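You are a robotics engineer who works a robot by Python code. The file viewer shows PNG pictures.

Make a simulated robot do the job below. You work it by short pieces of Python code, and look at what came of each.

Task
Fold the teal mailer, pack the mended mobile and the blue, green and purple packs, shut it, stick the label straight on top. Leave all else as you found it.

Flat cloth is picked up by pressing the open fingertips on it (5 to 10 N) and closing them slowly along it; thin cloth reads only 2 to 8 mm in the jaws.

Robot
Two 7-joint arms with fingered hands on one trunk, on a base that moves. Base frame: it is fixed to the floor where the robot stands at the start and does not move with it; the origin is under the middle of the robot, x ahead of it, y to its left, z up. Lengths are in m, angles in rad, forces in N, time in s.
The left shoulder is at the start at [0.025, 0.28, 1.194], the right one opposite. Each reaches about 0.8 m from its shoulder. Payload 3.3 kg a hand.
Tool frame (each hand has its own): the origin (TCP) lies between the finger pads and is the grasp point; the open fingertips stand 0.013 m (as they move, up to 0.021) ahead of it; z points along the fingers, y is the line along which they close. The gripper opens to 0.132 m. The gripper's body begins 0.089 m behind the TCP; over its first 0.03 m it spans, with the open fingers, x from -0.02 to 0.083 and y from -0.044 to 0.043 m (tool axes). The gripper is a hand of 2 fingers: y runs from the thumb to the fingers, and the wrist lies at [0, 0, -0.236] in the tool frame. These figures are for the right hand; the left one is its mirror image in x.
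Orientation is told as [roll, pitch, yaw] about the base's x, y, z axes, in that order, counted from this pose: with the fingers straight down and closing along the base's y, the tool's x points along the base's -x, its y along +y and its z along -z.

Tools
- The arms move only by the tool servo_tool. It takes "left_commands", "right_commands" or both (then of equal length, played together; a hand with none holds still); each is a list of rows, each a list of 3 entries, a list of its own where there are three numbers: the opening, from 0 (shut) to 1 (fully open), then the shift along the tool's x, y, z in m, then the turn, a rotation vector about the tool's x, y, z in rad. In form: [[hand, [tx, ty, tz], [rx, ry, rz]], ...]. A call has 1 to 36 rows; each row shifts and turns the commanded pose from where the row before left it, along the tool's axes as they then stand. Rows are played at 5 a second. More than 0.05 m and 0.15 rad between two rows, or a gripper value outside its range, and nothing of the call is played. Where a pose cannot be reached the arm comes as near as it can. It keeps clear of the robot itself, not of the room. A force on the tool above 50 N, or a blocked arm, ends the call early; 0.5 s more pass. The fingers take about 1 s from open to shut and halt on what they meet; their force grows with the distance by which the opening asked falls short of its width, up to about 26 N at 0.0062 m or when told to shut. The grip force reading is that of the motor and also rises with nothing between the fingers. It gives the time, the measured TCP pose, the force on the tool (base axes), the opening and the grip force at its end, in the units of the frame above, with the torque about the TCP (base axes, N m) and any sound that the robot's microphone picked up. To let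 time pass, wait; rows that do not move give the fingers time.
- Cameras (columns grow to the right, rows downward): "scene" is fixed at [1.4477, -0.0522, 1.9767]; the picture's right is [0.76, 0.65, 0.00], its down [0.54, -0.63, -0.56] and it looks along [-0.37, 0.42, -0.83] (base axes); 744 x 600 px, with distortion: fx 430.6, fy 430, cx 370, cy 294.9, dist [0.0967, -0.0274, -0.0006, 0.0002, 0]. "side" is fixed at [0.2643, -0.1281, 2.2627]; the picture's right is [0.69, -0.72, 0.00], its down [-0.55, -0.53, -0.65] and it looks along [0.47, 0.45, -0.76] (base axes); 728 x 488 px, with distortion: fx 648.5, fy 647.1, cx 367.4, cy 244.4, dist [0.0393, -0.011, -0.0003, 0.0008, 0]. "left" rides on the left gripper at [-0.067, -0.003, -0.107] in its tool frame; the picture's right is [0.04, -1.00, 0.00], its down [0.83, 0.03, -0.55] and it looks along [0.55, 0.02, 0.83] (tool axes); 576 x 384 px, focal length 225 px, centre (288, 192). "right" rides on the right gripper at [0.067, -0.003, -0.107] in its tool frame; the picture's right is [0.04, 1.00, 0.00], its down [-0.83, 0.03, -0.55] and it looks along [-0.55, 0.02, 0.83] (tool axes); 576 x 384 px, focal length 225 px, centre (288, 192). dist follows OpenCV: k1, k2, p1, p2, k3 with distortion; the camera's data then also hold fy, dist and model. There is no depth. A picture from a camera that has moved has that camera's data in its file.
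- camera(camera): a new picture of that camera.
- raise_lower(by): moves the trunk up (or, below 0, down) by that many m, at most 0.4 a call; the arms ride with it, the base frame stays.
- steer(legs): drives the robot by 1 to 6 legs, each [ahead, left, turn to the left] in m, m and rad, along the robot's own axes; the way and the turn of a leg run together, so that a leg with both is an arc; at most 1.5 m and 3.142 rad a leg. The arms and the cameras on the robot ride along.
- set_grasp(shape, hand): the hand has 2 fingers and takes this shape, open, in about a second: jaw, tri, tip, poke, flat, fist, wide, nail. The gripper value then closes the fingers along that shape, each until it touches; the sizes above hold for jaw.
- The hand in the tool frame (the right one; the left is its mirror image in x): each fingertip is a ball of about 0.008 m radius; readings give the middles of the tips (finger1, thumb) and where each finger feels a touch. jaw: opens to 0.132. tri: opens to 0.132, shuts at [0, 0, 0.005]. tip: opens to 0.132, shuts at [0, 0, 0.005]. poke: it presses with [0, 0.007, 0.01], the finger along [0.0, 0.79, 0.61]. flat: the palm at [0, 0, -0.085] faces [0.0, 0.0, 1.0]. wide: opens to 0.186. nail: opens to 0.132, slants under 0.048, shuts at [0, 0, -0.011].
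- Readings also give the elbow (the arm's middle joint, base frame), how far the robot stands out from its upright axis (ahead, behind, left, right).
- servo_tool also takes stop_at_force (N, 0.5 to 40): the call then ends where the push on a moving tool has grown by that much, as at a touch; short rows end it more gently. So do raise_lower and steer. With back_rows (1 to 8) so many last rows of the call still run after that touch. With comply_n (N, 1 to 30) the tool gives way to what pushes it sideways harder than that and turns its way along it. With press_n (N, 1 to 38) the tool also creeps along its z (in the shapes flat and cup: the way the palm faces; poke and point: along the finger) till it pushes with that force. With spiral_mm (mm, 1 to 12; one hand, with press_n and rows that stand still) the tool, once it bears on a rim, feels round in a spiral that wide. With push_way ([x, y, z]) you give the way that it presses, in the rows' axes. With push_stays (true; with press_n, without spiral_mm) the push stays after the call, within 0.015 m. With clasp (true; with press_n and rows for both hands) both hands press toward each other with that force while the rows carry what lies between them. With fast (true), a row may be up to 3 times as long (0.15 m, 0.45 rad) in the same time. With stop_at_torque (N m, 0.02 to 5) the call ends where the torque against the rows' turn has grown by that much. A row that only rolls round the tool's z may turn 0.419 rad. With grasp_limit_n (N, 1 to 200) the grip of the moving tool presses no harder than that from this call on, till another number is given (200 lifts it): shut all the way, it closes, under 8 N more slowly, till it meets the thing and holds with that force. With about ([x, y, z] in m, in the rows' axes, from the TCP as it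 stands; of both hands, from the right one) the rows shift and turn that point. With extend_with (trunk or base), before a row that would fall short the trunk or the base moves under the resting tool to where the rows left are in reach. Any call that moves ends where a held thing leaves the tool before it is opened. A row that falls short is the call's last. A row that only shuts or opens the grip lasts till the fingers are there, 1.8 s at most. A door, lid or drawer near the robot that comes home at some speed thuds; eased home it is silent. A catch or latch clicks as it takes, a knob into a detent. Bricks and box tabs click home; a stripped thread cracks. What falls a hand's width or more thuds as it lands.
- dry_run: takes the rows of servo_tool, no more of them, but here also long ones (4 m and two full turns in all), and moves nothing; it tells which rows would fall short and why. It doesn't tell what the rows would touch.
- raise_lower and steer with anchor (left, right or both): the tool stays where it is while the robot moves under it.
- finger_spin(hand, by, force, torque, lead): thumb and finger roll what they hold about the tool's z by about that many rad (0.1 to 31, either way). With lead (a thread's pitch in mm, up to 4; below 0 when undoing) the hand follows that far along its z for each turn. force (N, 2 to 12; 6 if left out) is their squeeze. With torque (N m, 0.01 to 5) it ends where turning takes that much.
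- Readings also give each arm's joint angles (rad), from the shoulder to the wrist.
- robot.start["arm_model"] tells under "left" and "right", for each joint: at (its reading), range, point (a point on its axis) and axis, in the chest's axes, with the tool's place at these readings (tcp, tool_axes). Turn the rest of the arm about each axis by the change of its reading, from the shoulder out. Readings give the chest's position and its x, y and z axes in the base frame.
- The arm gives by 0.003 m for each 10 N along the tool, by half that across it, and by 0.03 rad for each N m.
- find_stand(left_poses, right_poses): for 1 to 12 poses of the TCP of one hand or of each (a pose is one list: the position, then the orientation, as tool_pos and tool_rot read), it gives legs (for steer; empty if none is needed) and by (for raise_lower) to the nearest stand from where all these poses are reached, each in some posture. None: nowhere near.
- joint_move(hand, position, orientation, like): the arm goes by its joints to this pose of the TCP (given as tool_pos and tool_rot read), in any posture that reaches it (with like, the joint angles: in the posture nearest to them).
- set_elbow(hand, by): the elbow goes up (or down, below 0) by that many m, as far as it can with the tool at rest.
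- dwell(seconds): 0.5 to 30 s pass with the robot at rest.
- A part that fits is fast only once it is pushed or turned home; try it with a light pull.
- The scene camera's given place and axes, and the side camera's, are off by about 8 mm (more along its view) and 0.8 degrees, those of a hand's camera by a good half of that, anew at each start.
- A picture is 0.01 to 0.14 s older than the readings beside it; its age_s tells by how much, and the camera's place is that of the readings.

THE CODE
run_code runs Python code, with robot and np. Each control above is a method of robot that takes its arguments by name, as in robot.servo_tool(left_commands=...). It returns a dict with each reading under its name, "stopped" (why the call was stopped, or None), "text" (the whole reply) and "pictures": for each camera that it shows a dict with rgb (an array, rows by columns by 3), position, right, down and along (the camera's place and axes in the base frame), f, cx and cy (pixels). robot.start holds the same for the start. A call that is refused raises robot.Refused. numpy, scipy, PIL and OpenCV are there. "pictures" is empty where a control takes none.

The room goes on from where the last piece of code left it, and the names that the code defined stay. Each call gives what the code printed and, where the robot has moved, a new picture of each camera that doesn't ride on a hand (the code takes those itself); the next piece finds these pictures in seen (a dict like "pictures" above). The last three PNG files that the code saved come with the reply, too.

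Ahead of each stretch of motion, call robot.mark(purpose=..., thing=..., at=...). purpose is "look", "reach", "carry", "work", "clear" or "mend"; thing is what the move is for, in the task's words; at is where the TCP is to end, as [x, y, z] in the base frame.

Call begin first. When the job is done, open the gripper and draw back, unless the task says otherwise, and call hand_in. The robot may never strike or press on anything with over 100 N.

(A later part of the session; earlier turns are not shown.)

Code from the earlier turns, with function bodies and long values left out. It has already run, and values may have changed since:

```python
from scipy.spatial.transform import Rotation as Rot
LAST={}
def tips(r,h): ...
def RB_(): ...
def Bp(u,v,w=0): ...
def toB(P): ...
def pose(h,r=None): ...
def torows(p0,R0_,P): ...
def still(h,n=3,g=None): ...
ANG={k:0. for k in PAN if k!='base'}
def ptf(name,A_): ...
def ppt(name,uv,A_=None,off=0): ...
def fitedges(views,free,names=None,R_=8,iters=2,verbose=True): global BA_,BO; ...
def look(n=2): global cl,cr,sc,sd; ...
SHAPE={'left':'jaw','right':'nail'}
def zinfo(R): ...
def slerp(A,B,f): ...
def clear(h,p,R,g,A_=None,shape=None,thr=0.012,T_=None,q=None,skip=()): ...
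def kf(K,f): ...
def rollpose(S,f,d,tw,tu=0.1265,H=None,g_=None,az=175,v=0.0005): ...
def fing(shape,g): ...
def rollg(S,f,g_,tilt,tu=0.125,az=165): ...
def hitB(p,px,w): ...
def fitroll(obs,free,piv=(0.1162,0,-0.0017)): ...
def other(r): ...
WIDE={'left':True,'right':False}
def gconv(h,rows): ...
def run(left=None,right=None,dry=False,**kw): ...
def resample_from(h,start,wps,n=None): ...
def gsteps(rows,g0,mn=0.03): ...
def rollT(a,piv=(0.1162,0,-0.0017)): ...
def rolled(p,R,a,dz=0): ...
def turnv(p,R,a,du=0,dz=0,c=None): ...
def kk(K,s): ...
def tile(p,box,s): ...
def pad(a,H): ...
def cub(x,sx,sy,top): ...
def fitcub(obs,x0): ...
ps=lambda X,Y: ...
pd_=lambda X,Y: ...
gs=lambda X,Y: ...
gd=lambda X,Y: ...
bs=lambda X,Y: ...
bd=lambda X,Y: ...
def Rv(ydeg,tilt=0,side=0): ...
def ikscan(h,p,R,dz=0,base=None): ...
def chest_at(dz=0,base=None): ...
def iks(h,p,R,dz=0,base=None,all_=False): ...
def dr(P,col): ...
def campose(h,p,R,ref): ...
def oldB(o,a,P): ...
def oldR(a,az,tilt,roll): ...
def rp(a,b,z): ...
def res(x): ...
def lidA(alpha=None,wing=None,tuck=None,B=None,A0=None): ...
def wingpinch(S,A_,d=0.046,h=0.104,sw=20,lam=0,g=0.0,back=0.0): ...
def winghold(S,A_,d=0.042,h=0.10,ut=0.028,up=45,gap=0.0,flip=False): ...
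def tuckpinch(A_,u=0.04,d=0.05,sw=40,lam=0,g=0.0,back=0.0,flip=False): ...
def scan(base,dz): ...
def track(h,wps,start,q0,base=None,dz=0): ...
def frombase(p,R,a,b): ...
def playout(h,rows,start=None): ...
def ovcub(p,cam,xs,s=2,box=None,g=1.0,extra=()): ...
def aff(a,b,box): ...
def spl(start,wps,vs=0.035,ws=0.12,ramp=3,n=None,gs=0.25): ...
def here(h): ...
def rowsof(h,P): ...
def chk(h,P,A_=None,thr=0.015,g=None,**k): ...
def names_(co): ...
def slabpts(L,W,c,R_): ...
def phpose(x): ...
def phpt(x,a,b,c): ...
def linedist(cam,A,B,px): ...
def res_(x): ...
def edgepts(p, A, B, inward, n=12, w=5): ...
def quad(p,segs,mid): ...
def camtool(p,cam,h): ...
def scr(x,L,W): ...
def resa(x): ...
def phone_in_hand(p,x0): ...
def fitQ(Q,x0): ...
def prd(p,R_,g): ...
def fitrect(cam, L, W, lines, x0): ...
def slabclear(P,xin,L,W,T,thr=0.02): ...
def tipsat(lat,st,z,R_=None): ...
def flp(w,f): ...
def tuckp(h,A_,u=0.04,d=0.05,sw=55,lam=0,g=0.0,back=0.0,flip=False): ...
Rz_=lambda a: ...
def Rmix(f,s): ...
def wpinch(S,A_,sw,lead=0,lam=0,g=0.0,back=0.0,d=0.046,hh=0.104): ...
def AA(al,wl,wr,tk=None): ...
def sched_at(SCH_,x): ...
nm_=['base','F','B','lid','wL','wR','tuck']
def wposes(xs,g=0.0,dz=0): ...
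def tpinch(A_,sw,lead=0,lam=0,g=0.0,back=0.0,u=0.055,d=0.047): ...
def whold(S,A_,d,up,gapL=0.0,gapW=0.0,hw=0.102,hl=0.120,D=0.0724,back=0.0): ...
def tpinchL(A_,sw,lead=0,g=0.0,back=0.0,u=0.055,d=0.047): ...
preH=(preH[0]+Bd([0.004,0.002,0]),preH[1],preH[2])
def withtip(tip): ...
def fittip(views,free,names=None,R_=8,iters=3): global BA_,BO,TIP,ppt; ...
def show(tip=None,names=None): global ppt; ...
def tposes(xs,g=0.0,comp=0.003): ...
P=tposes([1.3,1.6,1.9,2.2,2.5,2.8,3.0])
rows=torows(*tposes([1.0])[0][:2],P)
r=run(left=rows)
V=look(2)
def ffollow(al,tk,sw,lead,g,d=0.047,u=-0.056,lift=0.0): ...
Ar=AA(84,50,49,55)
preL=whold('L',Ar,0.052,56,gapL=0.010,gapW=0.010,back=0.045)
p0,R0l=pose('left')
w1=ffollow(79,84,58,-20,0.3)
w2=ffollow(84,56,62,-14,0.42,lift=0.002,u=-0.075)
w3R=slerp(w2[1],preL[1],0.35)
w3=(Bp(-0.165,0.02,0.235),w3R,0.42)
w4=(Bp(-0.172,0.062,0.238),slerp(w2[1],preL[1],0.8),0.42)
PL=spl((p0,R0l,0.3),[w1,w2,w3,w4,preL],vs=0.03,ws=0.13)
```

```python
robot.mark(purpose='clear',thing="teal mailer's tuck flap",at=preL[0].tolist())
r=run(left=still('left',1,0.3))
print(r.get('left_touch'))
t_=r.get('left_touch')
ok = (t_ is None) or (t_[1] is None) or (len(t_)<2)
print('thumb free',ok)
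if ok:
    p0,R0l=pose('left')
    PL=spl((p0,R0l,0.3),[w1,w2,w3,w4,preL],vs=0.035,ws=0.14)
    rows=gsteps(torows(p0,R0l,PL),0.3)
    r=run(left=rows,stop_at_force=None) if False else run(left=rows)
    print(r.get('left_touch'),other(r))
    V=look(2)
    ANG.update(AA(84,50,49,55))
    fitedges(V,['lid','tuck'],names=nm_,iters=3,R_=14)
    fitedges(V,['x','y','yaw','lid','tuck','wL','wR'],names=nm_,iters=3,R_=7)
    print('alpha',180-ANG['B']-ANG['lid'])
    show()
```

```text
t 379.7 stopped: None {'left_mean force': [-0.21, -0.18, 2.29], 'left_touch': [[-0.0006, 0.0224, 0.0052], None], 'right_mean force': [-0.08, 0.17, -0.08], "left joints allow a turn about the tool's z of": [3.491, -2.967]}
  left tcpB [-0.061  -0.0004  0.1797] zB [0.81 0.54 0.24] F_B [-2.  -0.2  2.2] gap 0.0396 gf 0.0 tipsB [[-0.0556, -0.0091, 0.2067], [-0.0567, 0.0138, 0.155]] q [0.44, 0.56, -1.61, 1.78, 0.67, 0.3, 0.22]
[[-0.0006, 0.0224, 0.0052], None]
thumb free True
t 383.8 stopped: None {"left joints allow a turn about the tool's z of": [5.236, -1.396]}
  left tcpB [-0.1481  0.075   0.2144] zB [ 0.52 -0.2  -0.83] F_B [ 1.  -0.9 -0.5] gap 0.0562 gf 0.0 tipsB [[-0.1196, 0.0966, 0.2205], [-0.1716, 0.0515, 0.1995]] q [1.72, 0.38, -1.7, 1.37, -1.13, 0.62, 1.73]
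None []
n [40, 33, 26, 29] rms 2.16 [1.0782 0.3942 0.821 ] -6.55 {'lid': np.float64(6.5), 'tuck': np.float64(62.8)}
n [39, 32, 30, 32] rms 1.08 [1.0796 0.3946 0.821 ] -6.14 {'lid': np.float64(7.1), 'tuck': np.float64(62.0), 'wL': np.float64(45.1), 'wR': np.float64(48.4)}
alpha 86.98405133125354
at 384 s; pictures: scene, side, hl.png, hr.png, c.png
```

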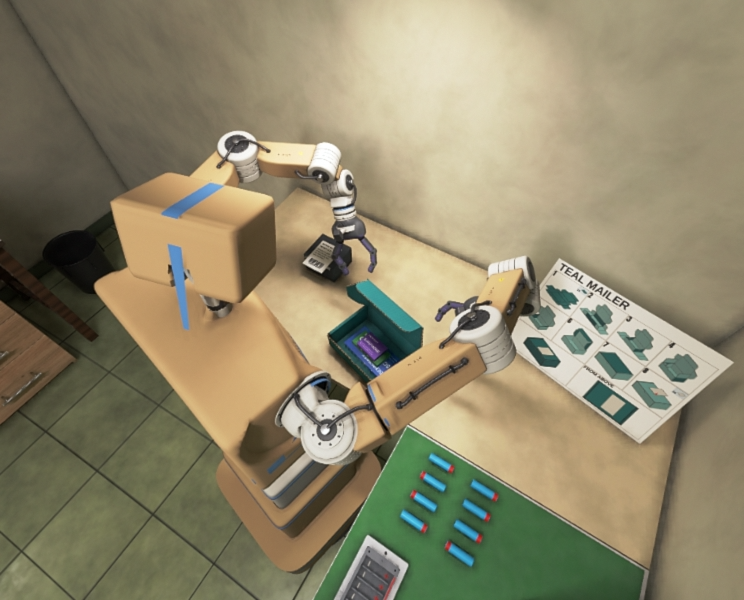

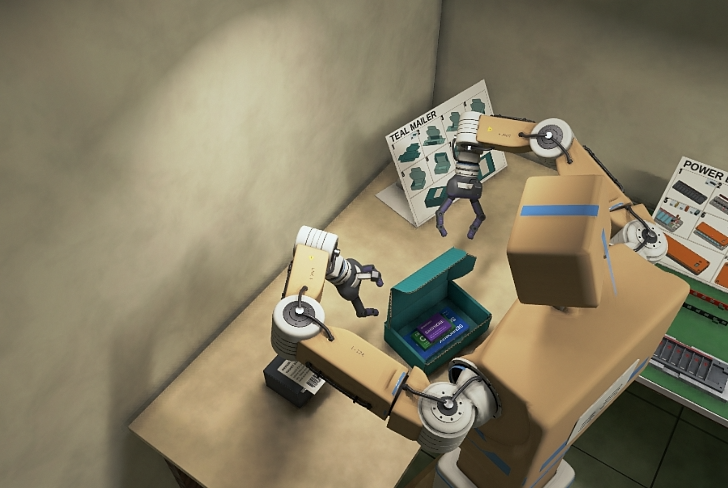

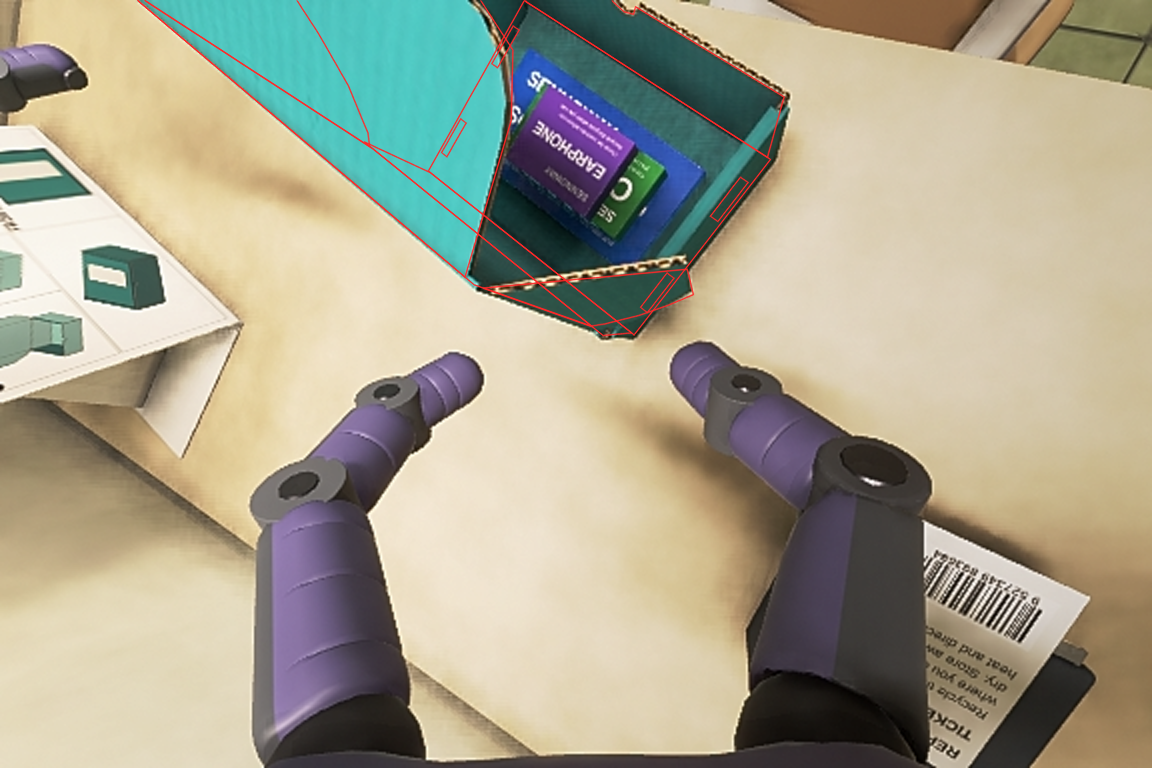

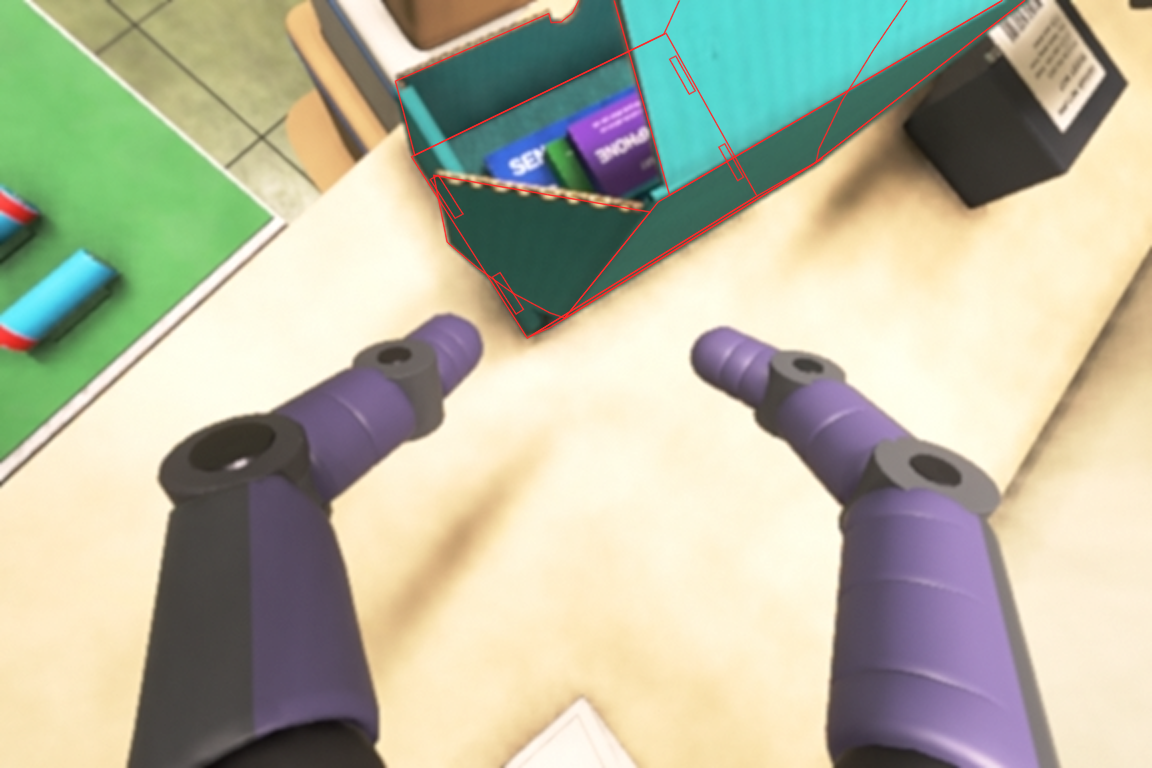

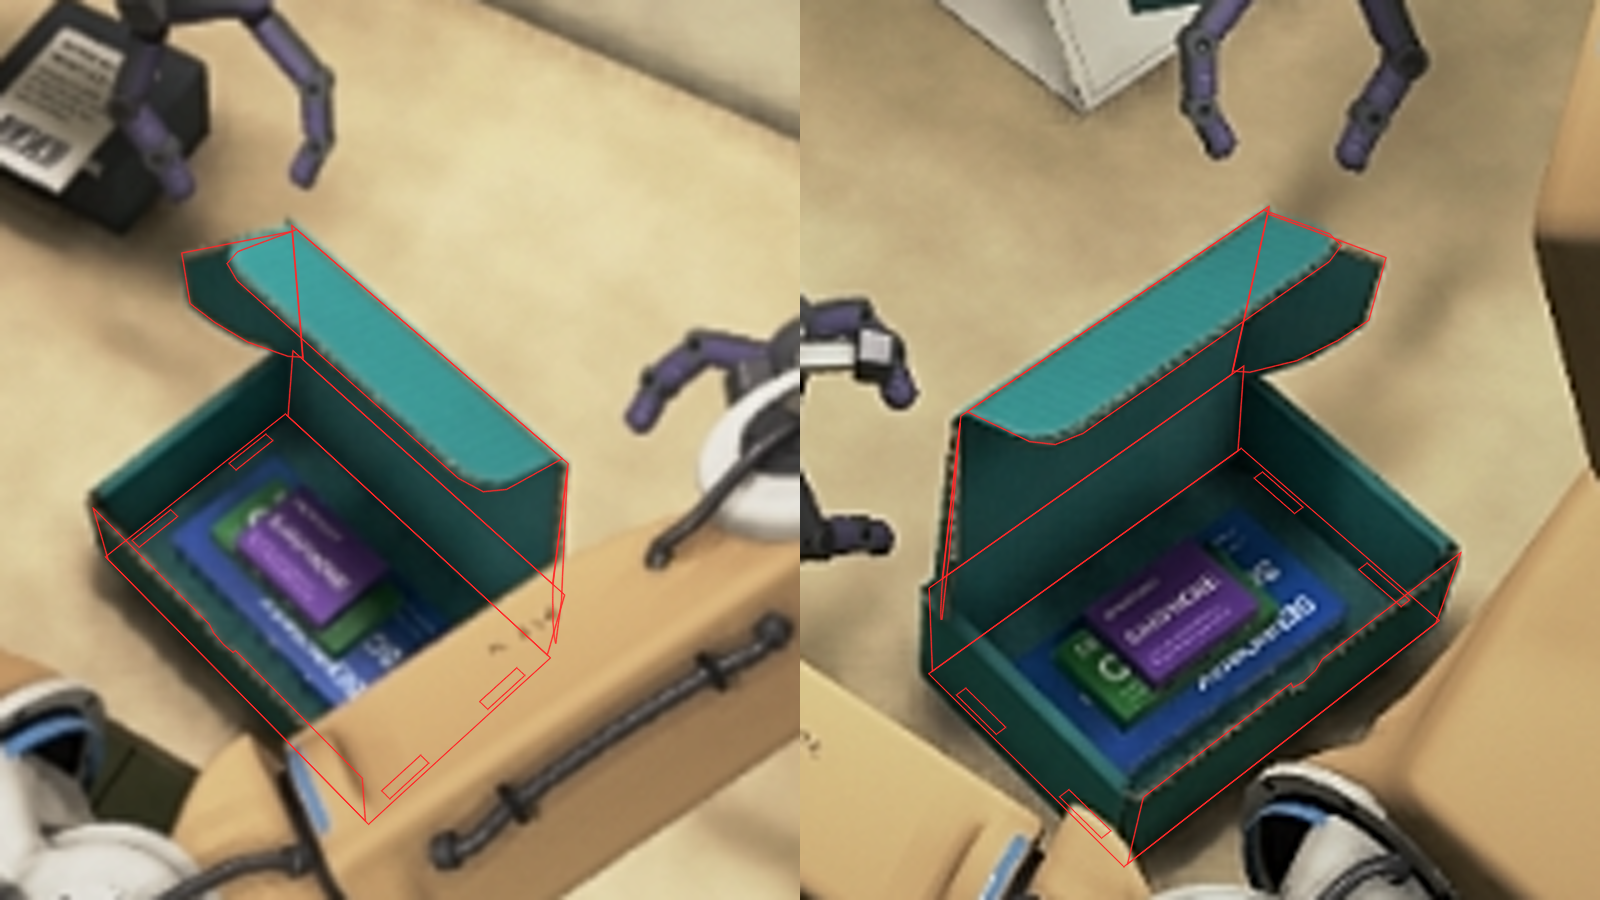

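```python
fitedges(V,['x','y','yaw','B','lid','tuck','wL','wR'],names=nm_,iters=3,R_=6)
print('alpha',180-ANG['B']-ANG['lid'],nm_)
ANG1=dict(ANG)
al0=180-ANG['B']-ANG['lid']
def wsched(S):
    th0=ANG['w'+S]
    return [(al0,th0,.052,56,.003,.002,.103),(al0,72,.046,54,.002,0,.102),(al0-1,100,.042,48,0.001,0,.100)]
def wpose(S,x):
    al,th,d,up,gl,gw,hw=x
    return whold(S,AA(al,th,th,62),d,up,gapL=gl,gapW=gw,hw=hw,hl=hw+0.018)
for S,h in(('L','left'),('R','right')):
    W_=[wpose(S,x) for x in wsched(S)]
    P=spl(here(h),W_[:1],vs=0.02,ws=0.12)
    print(h,len(P)); chk(h,P,AA(al0,ANG['wL'],ANG['wR'],62),thr=0.006)
    for w in W_: print(toB(w[0]).round(4),zinfo(w[1]),(toB(w[0]+w[1]@np.array([0,-0.0362,0.005]))).round(4),(toB(w[0]+w[1]@np.array([0,0.0362,0.005]))).round(4))
    W2=[wpose(S,x) for x in[(66,100,.042,38,-0.001,0,.097),(40,100,.042,25,-0.001,0,.095)]]
    track(h,W_+W2,pose(h),LAST[h+'_joint angles'])
print(fing('wide',1.41),fing('wide',1.1),fing('jaw',0.42),SHAPE,WIDE)
```

```text
n [40, 34, 29, 31] rms 0.82 [1.0792 0.3943 0.821 ] -6.24 {'B': np.float64(82.5), 'lid': np.float64(12.8), 'tuck': np.float64(55.6), 'wL': np.float64(46.9), 'wR': np.float64(48.5)}
alpha 84.66809123999738 ['base', 'F', 'B', 'lid', 'wL', 'wR', 'tuck']
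left 5
3 [-0.125  0.067  0.189] {'ftip-lid': 4, 'ttip-wL': 5}
4 [-0.122  0.066  0.185] {'ftip-lid': 3, 'f0-lid': 6, 'ttip-wL': 2, 't0-wL': 6}
[-0.1225  0.0661  0.1853] az -25 tilt 34 [-0.1477  0.0444  0.1702] [-0.0922  0.0855  0.1921]
[-0.1071  0.0598  0.1836] az -15 tilt 36 [-0.1272  0.0334  0.1682] [-0.0813  0.0845  0.191 ]
[-0.0873  0.0565  0.1807] az -16 tilt 41 [-0.106   0.0293  0.165 ] [-0.0621  0.0817  0.1889]
maxerr 0.0 minmargin 0.47 end [1.36, 0.61, -1.79, 1.92, -0.51, 0.06, 1.43] maxstep 0.12
right 5
4 [0.122 0.065 0.185] {'ftip-lid': 3, 'f0-lid': 6, 'ttip-wR': 2, 't0-wR': 6}
[0.1221 0.0654 0.1853] az -155 tilt 34 [0.1468 0.0431 0.1701] [0.0923 0.0855 0.1921]
[0.1071 0.0598 0.1836] az -164 tilt 36 [0.1272 0.0334 0.1682] [0.0813 0.0845 0.191 ]
[0.0873 0.0565 0.1807] az -163 tilt 41 [0.106  0.0293 0.165 ] [0.0621 0.0817 0.1889]
maxerr 0.0 minmargin 0.37 end [1.37, 1.06, -1.8, 2.01, -0.57, 0.26, 1.22] maxstep 0.19
[[ 0.1396 -0.0624]
 [ 0.1162 -0.0515]
 [ 0.0797 -0.0639]
 [ 0.033  -0.092 ]] [[ 0.1108 -0.0231]
 [ 0.0949 -0.036 ]
 [ 0.0701 -0.0564]
 [ 0.033  -0.092 ]] [[ 0.0362  0.005 ]
 [ 0.0407 -0.015 ]
 [ 0.0495 -0.0458]
 [ 0.033  -0.092 ]] {'left': 'jaw', 'right': 'jaw'} {'left': True, 'right': False}
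at 384 s; pictures: none, as the robot has not moved
```

```python
PL=spl(here('left'),[wpose('L',wsched('L')[0])],vs=0.016,ws=0.10,n=6); PR=spl(here('right'),[wpose('R',wsched('R')[0])],vs=0.016,ws=0.10,n=6)
print(len(PL),len(PR))
fixg=lambda P,g:[(p,R,g) for p,R,_ in P]
robot.mark(purpose='reach',thing="teal mailer's lid wings",at=PR[-1][0].tolist())
r=run(left=rowsof('left',fixg(PL,0.42)),right=rowsof('right',fixg(PR,0.42)))
print(r.get('left_touch'),r.get('right_touch'))
WL=[wpose('L',x) for x in wsched('L')]; WR=[wpose('R',x) for x in wsched('R')]
PL=spl(WL[0],WL[1:],vs=0.007,ws=0.08,n=8,ramp=2); PR=spl(WR[0],WR[1:],vs=0.007,ws=0.08,n=8,ramp=2)
robot.mark(purpose='work',thing="teal mailer's lid wings",at=PR[-1][0].tolist())
r=run(left=torows(*WL[0][:2],fixg(PL,0.42)),right=torows(*WR[0][:2],fixg(PR,0.42)))
print(r.get('left_touch'),r.get('right_touch'))
V=look(2)
ANG.update(AA(al0-1,96,96,56))
fitedges(V,['x','y','yaw','lid','tuck','wL','wR'],names=nm_,iters=3,R_=8)
print('alpha',180-ANG['B']-ANG['lid'])
show()
```

```text
6 6
t 385.9 stopped: None {"left joints allow a turn about the tool's z of": [5.236, -1.571], "right joints allow a turn about the tool's z of": [1.571, -4.887]}
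  left tcpB [-0.1241  0.066   0.1863] zB [ 0.5  -0.24 -0.83] F_B [ 0.  -0.1 -0.3] gap 0.0562 gf 0.0 tipsB [[-0.0941, 0.0855, 0.1922], [-0.1493, 0.0441, 0.1716]] q [1.66, 0.29, -1.73, 1.32, -1.09, 0.59, 1.68]
  right tcpB [0.1255 0.0658 0.1854] zB [-0.51 -0.23 -0.83] F_B [ 0.4  0.4 -0.6] gap 0.055 gf 0.1 tipsB [[0.0968, 0.0845, 0.1924], [0.1497, 0.0437, 0.1707]] q [1.72, 0.7, -1.84, 1.51, -1.11, 0.65, 1.52]
None None
t 387.8 stopped: None {'left_touch': [None, [-0.0027, -0.031, 0.0088]], 'right_touch': [None, [0.0031, -0.0321, 0.0094]], "left joints allow a turn about the tool's z of": [5.411, -1.222], "right joints allow a turn about the tool's z of": [1.396, -5.061]}
  left tcpB [-0.0924  0.0551  0.1815] zB [ 0.63 -0.19 -0.75] F_B [-1.5  0.4  0.5] gap 0.0557 gf 0.1 tipsB [[-0.0674, 0.0805, 0.1888], [-0.1111, 0.028, 0.1662]] q [1.52, 0.37, -1.58, 1.45, -1.0, 0.45, 1.92]
  right tcpB [0.0881 0.0568 0.1797] zB [-0.64 -0.19 -0.75] F_B [ 1.7 -0.6  1.4] gap 0.056 gf 0.0 tipsB [[0.0639, 0.0805, 0.1879], [0.1069, 0.0297, 0.1641]] q [1.58, 0.78, -1.71, 1.61, -0.99, 0.59, 1.75]
[None, [-0.0027, -0.031, 0.0088]] [None, [0.0031, -0.0321, 0.0094]]
n [20, 24, 21, 18] rms 0.66 [1.0767 0.3938 0.821 ] -5.8 {'lid': np.float64(13.2), 'tuck': np.float64(54.1), 'wL': np.float64(98.6), 'wR': np.float64(91.7)}
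alpha 84.26123961168607
at 388 s; pictures: scene, side, hl.png, hr.png, c.png
```

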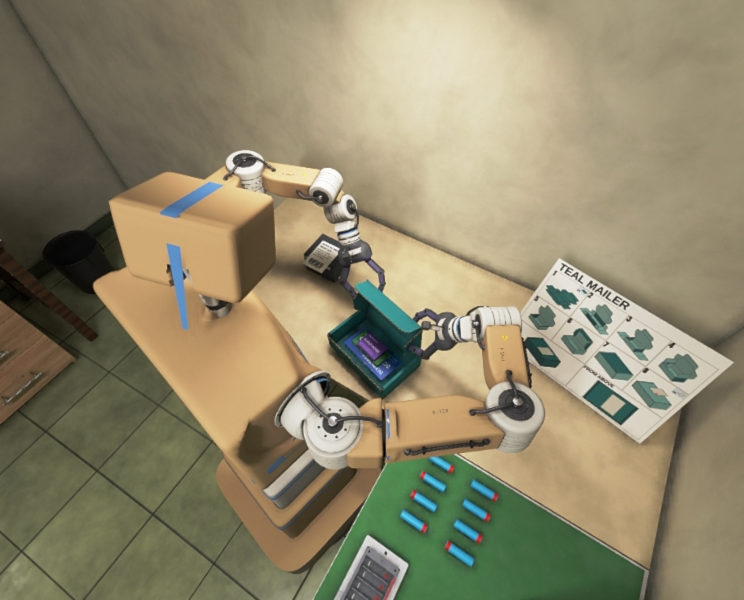

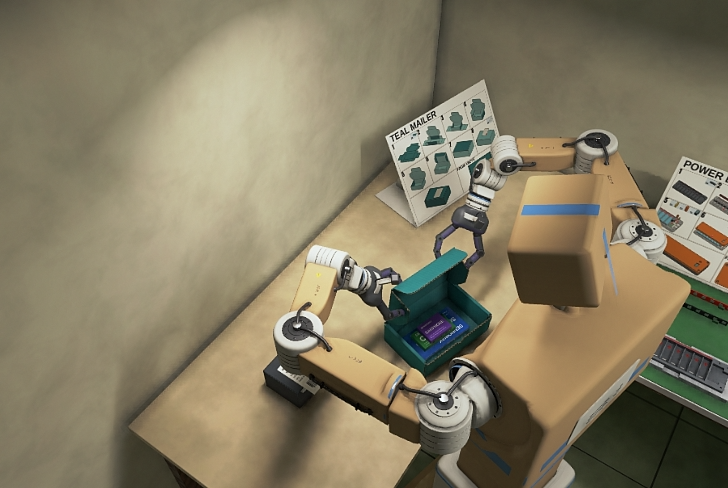

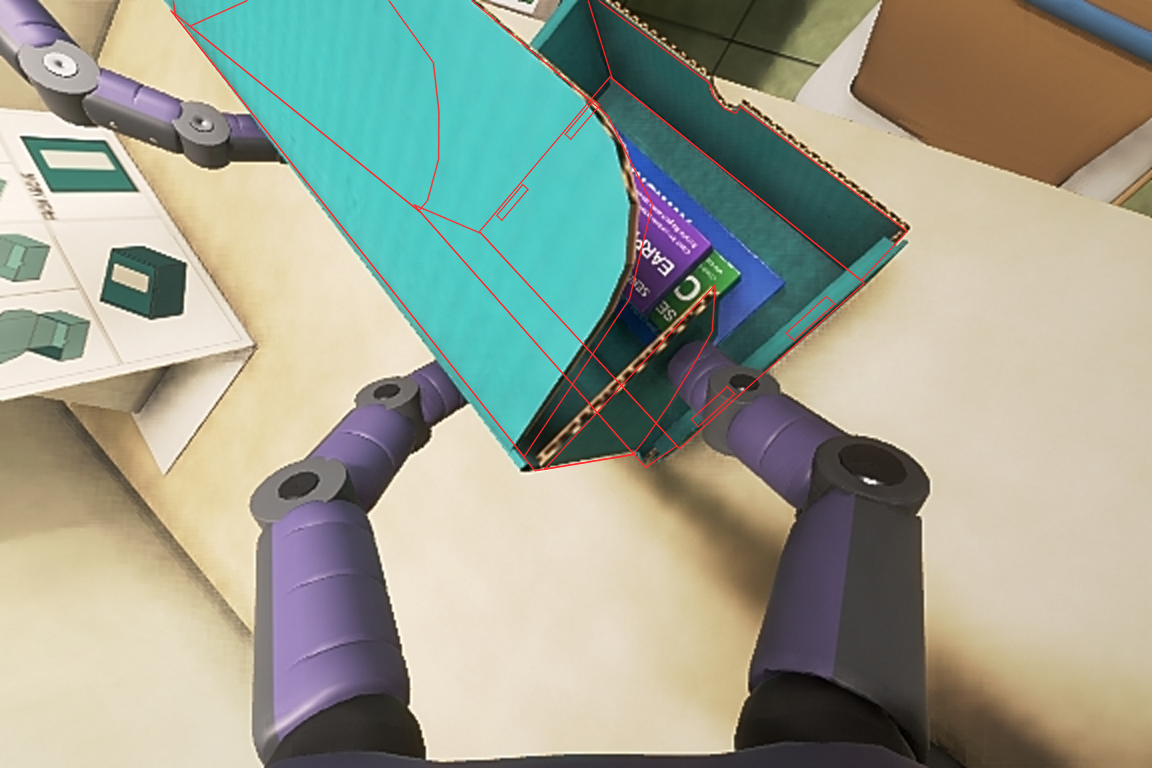

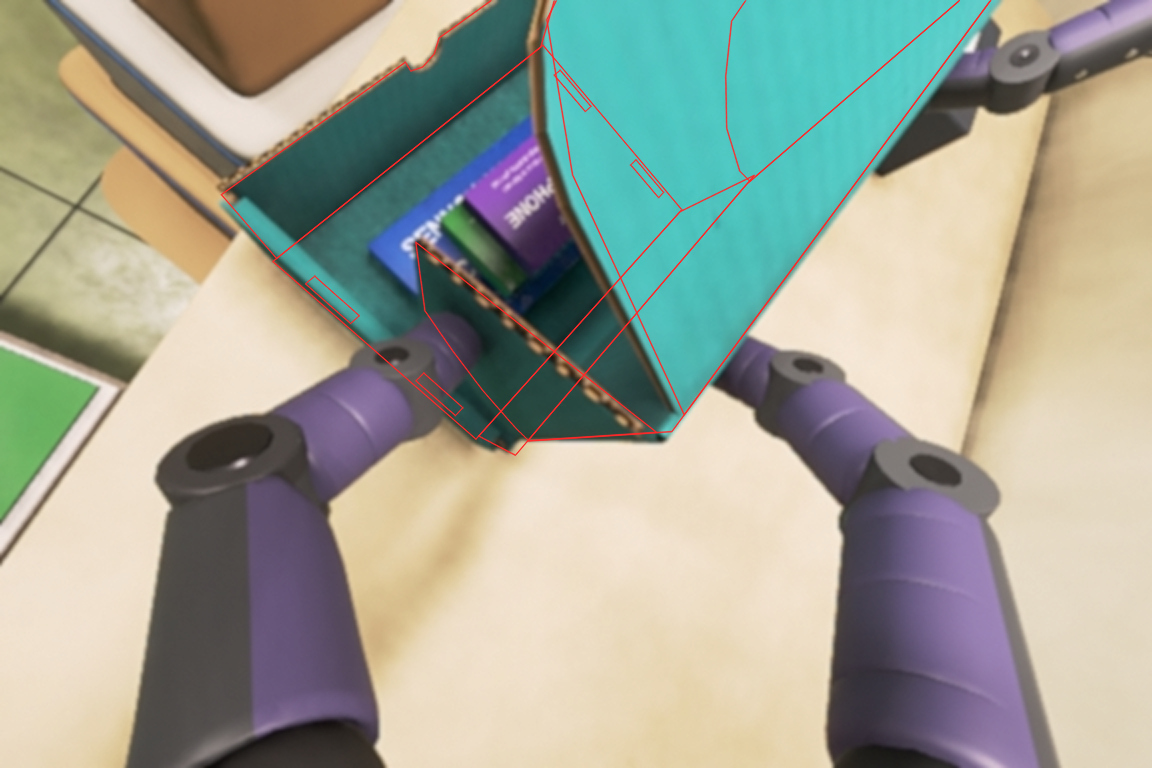

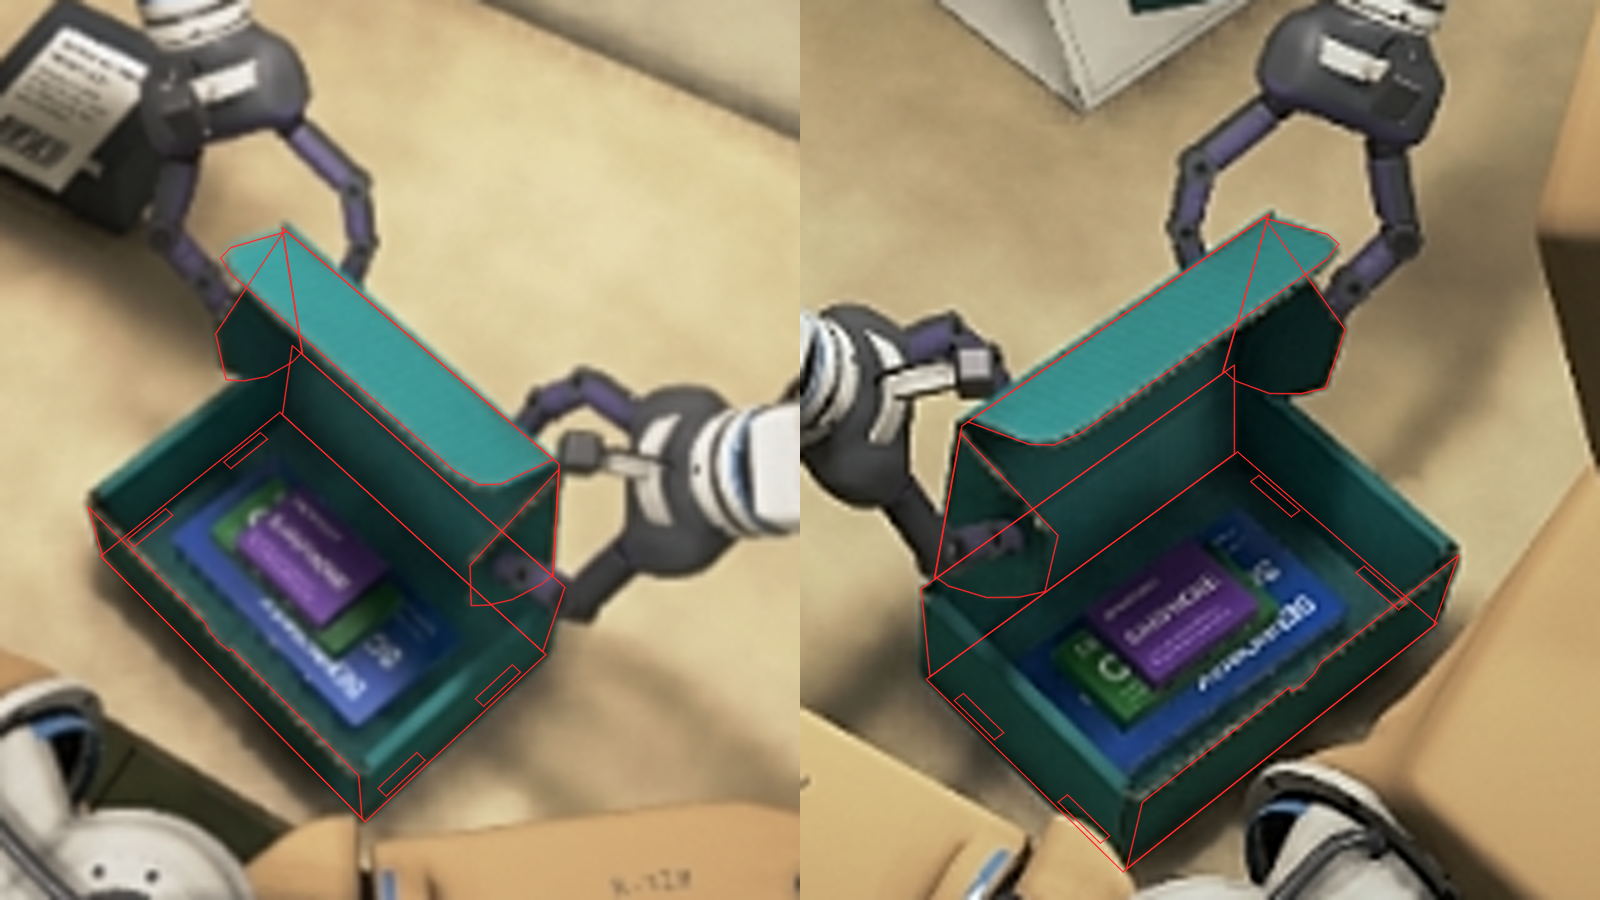

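```python
x0=(al0-1,100,.042,48,0.001,0,.100)
xs=[(al0-4,101,.042,46,-0.001,0,.0975),(75,102,.042,43,-0.001,0,.0965),(63,102,.042,37,-0.001,0,.095)]
WL=[wpose('L',x) for x in [x0]+xs]; WR=[wpose('R',x) for x in [x0]+xs]
PL=spl(WL[0],WL[1:],vs=0.008,ws=0.08,n=7,ramp=2); PR=spl(WR[0],WR[1:],vs=0.008,ws=0.08,n=7,ramp=2)
print(len(PL),len(PR))
robot.mark(purpose='work',thing="teal mailer's lid",at=PR[-1][0].tolist())
r=run(left=torows(*WL[0][:2],fixg(PL,0.42)),right=torows(*WR[0][:2],fixg(PR,0.42)))
print(r.get('left_touch'),r.get('right_touch'))
xcur=xs[-1]
V=look(2)
ANG.update(AA(64,97,97,56))
fitedges(V,['x','y','yaw','B','lid','tuck','wL','wR'],names=nm_,iters=4,R_=8)
print('alpha',180-ANG['B']-ANG['lid'])
show()
```

```text
7 7
t 389.7 stopped: None {'left_touch': [[-0.004, 0.0321, 0.0086], [-0.0017, -0.0305, 0.0093]], 'right_touch': [[0.0033, 0.0313, 0.007], [0.0023, -0.0313, 0.0089]], "left joints allow a turn about the tool's z of": [5.061, -1.396], "right joints allow a turn about the tool's z of": [1.396, -4.712]}
  left tcpB [-0.0864  0.0232  0.1617] zB [ 0.7  -0.11 -0.71] F_B [-1.  -0.1  1.7] gap 0.0571 gf 0.0 tipsB [[-0.0599, 0.0416, 0.1786], [-0.1062, 0.0032, 0.1381]] q [1.39, 0.53, -1.57, 1.76, -0.83, 0.22, 1.74]
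  right tcpB [0.0879 0.0224 0.159 ] zB [-0.7  -0.1  -0.71] F_B [ 1.8 -0.5  1. ] gap 0.0562 gf 0.0 tipsB [[0.0604, 0.0408, 0.1742], [0.1074, 0.0022, 0.1359]] q [1.46, 0.95, -1.69, 1.88, -0.8, 0.41, 1.56]
[[-0.004, 0.0321, 0.0086], [-0.0017, -0.0305, 0.0093]] [[0.0033, 0.0313, 0.007], [0.0023, -0.0313, 0.0089]]
n [8, 23, 26, 19] rms 1.3 [1.0775 0.3937 0.821 ] -5.97 {'B': np.float64(91.2), 'lid': np.float64(19.9), 'tuck': np.float64(71.0), 'wL': np.float64(95.0), 'wR': np.float64(96.2)}
alpha 68.8670135625456
at 390 s; pictures: scene, side, hl.png, hr.png, c.png
```

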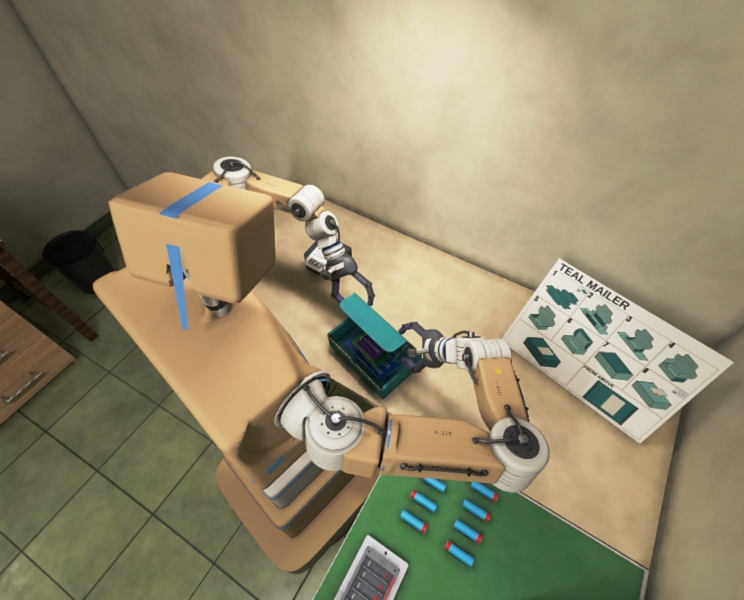

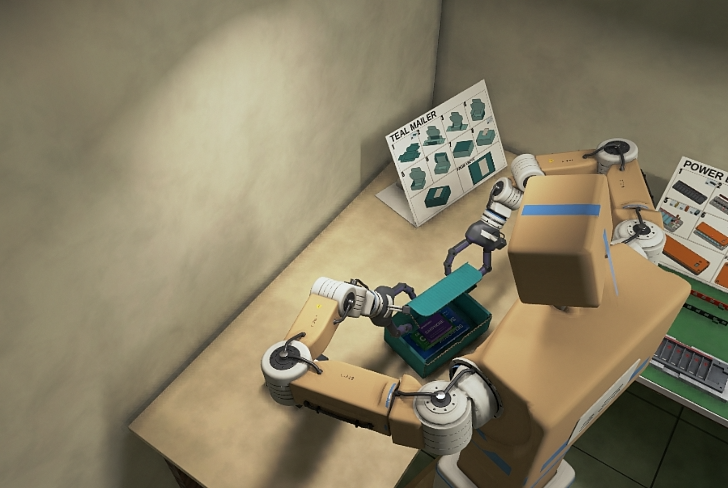

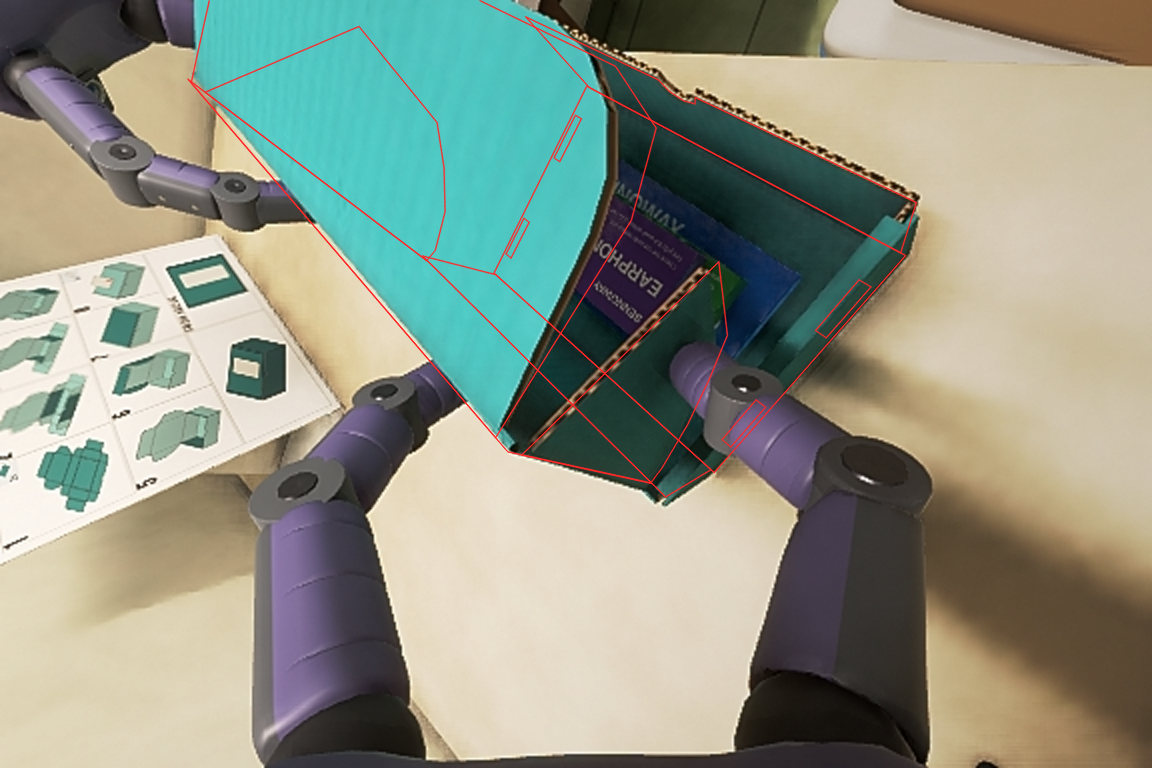

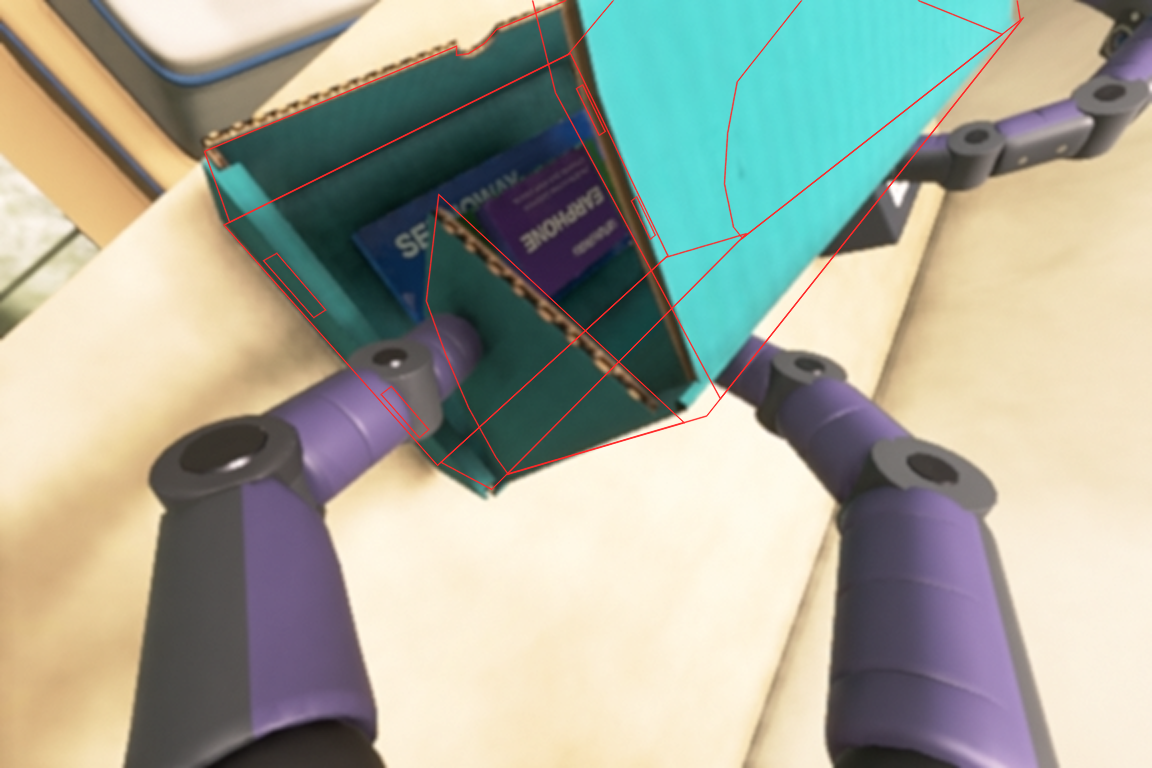

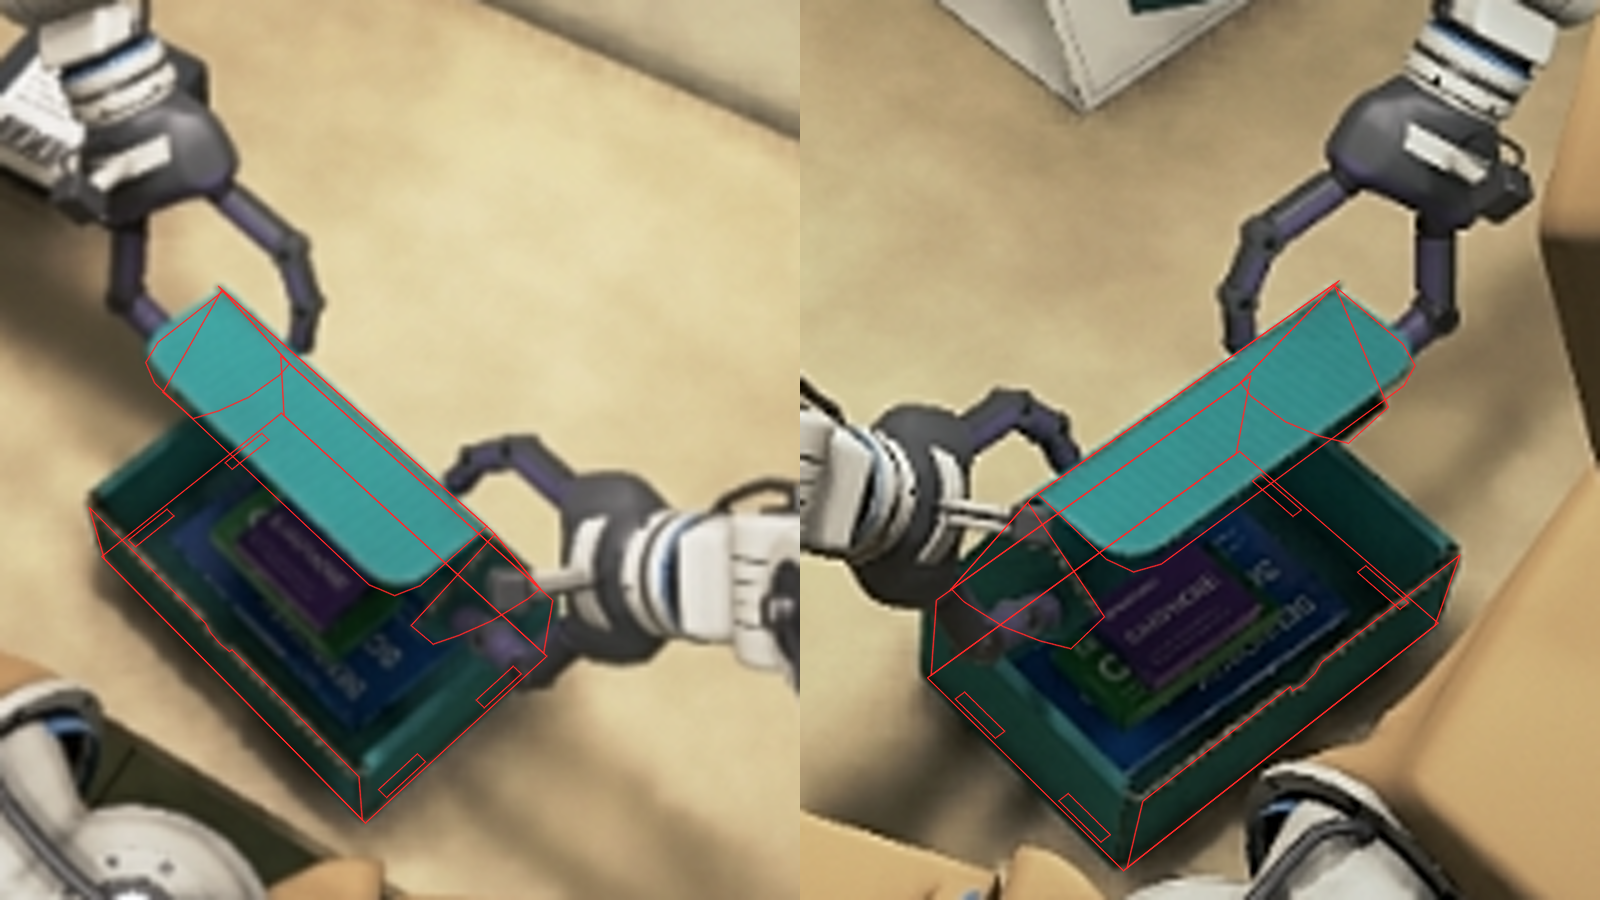

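```python
ANG.update(dict(B=89.5,lid=23,tuck=59))
fitedges(V,['x','y','yaw','B','lid','tuck','wL','wR'],names=nm_,iters=3,R_=6)
print('alpha',180-ANG['B']-ANG['lid'])
Rl_,tl_=ptf('lid',ANG)
for h in('left','right'):
    print(h,((toB(tips(LAST,h))-tl_)@Rl_-[0,0.145,0]).round(4).tolist())
ANG1=dict(ANG); ANG1['B']=min(ANG['B'],90.0)
alc=180-ANG['B']-ANG['lid']
x0=(alc,102,.042,37,-0.001,0,.092)
xs=[(53,102,.042,30,-0.001,0,.092),(38,101,.041,24,-0.001,0,.092)]
WL=[wpose('L',x) for x in [x0]+xs]; WR=[wpose('R',x) for x in [x0]+xs]
for h,W_ in(('left',WL),('right',WR)):
    p,R=pose(h); print(h,toB(p).round(4),toB(W_[0][0]).round(4),np.degrees(Rot.from_matrix(R.T@W_[0][1]).as_rotvec()).round(1), toB(W_[-1][0]).round(4))
    print(clear(h,*W_[-1],AA(38,96,96,59),thr=0.012))
    track(h,W_[1:],pose(h),LAST[h+'_joint angles'])
```

```text
n [8, 22, 21, 21] rms 0.87 [1.0768 0.3938 0.821 ] -5.91 {'B': np.float64(92.7), 'lid': np.float64(18.6), 'tuck': np.float64(69.3), 'wL': np.float64(66.6), 'wR': np.float64(104.8)}
alpha 68.68268187279912
left [[-0.0601, 0.111, -0.0119], [-0.1064, 0.0872, 0.0387]]
right [[0.0602, 0.1071, -0.0098], [0.1072, 0.0854, 0.0399]]
left [-0.0866  0.023   0.1617] [-0.0849  0.0224  0.1624] [ 1.7 -3.6 -3.9] [-0.0855 -0.0156  0.1236]
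{'ftip-lid': -1, 'f0-lid': 3, 'f1-lid': 12, 'ttip-wL': -4, 't0-wL': 2}
maxerr 0.0 minmargin 0.58 end [1.26, 0.63, -1.67, 1.94, -0.61, 0.01, 1.36] maxstep 0.08
right [0.0877 0.0225 0.159 ] [0.0849 0.0224 0.1624] [1.9 3.7 3.5] [ 0.0855 -0.0156  0.1236]
{'ftip-lid': -1, 'f0-lid': 3, 'f1-lid': 12, 'ttip-wR': -4, 't0-wR': 2}
maxerr 0.0 minmargin 0.49 end [1.29, 1.05, -1.71, 2.03, -0.62, 0.23, 1.17] maxstep 0.09
at 390 s; pictures: none, as the robot has not moved
```

```python
ANG1.update(B=90.0,tuck=60,wL=98,wR=98)
x0=(67,102,.040,37,-0.001,0,.087)
xs=[(53,102,.040,30,-0.001,0,.087),(38,101,.039,24,-0.001,0,.088)]
WL=[wpose('L',x) for x in [x0]+xs]; WR=[wpose('R',x) for x in [x0]+xs]
PL=spl(WL[0],WL[1:],vs=0.007,ws=0.08,n=9,ramp=2); PR=spl(WR[0],WR[1:],vs=0.007,ws=0.08,n=9,ramp=2)
robot.mark(purpose='work',thing="teal mailer's lid",at=PR[-1][0].tolist())
r=run(left=torows(*WL[0][:2],fixg(PL,0.42)),right=torows(*WR[0][:2],fixg(PR,0.42)),stop_at_force=6)
print(r.get('left_touch'),r.get('right_touch'),other(r))
V=look(2)
ANG.update(AA(39,97,97,60))
fitedges(V,['x','y','yaw','lid','tuck'],names=['base','F','B','lid','tuck'],iters=4,R_=8)
print('alpha',180-ANG['B']-ANG['lid'])
show()
```

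```text
t 392.6 stopped: None {'left_touch': [[-0.0038, 0.0321, 0.0099], [-0.0008, -0.0305, 0.0086]], 'right_touch': [[0.0034, 0.0329, 0.0096], [0.0016, -0.0305, 0.0095]], "left joints allow a turn about the tool's z of": [4.538, -1.745], "right joints allow a turn about the tool's z of": [1.92, -4.189]}
  left tcpB [-0.0857 -0.0108  0.1234] zB [ 0.73  0.03 -0.68] F_B [-1.9  0.4  0.1] gap 0.0552 gf 0.0 tipsB [[-0.0586, -0.0033, 0.1453], [-0.1063, -0.018, 0.0938]] q [1.27, 0.63, -1.67, 1.99, -0.61, -0.09, 1.35]
  right tcpB [ 0.0877 -0.0092  0.1209] zB [-0.73  0.04 -0.68] F_B [2.3 0.2 0.5] gap 0.0552 gf 0.1 tipsB [[0.0597, -0.0016, 0.143], [0.1078, -0.0168, 0.0917]] q [1.3, 1.09, -1.74, 2.08, -0.57, 0.14, 1.15]
[[-0.0038, 0.0321, 0.0099], [-0.0008, -0.0305, 0.0086]] [[0.0034, 0.0329, 0.0096], [0.0016, -0.0305, 0.0095]] []
n [7, 8, 17, 12] rms 1.61 [1.0777 0.3914 0.821 ] -6.69 {'lid': np.float64(52.5), 'tuck': np.float64(55.7)}
alpha 37.45435311210073
at 393 s; pictures: scene, side, hl.png, hr.png, c.png
```

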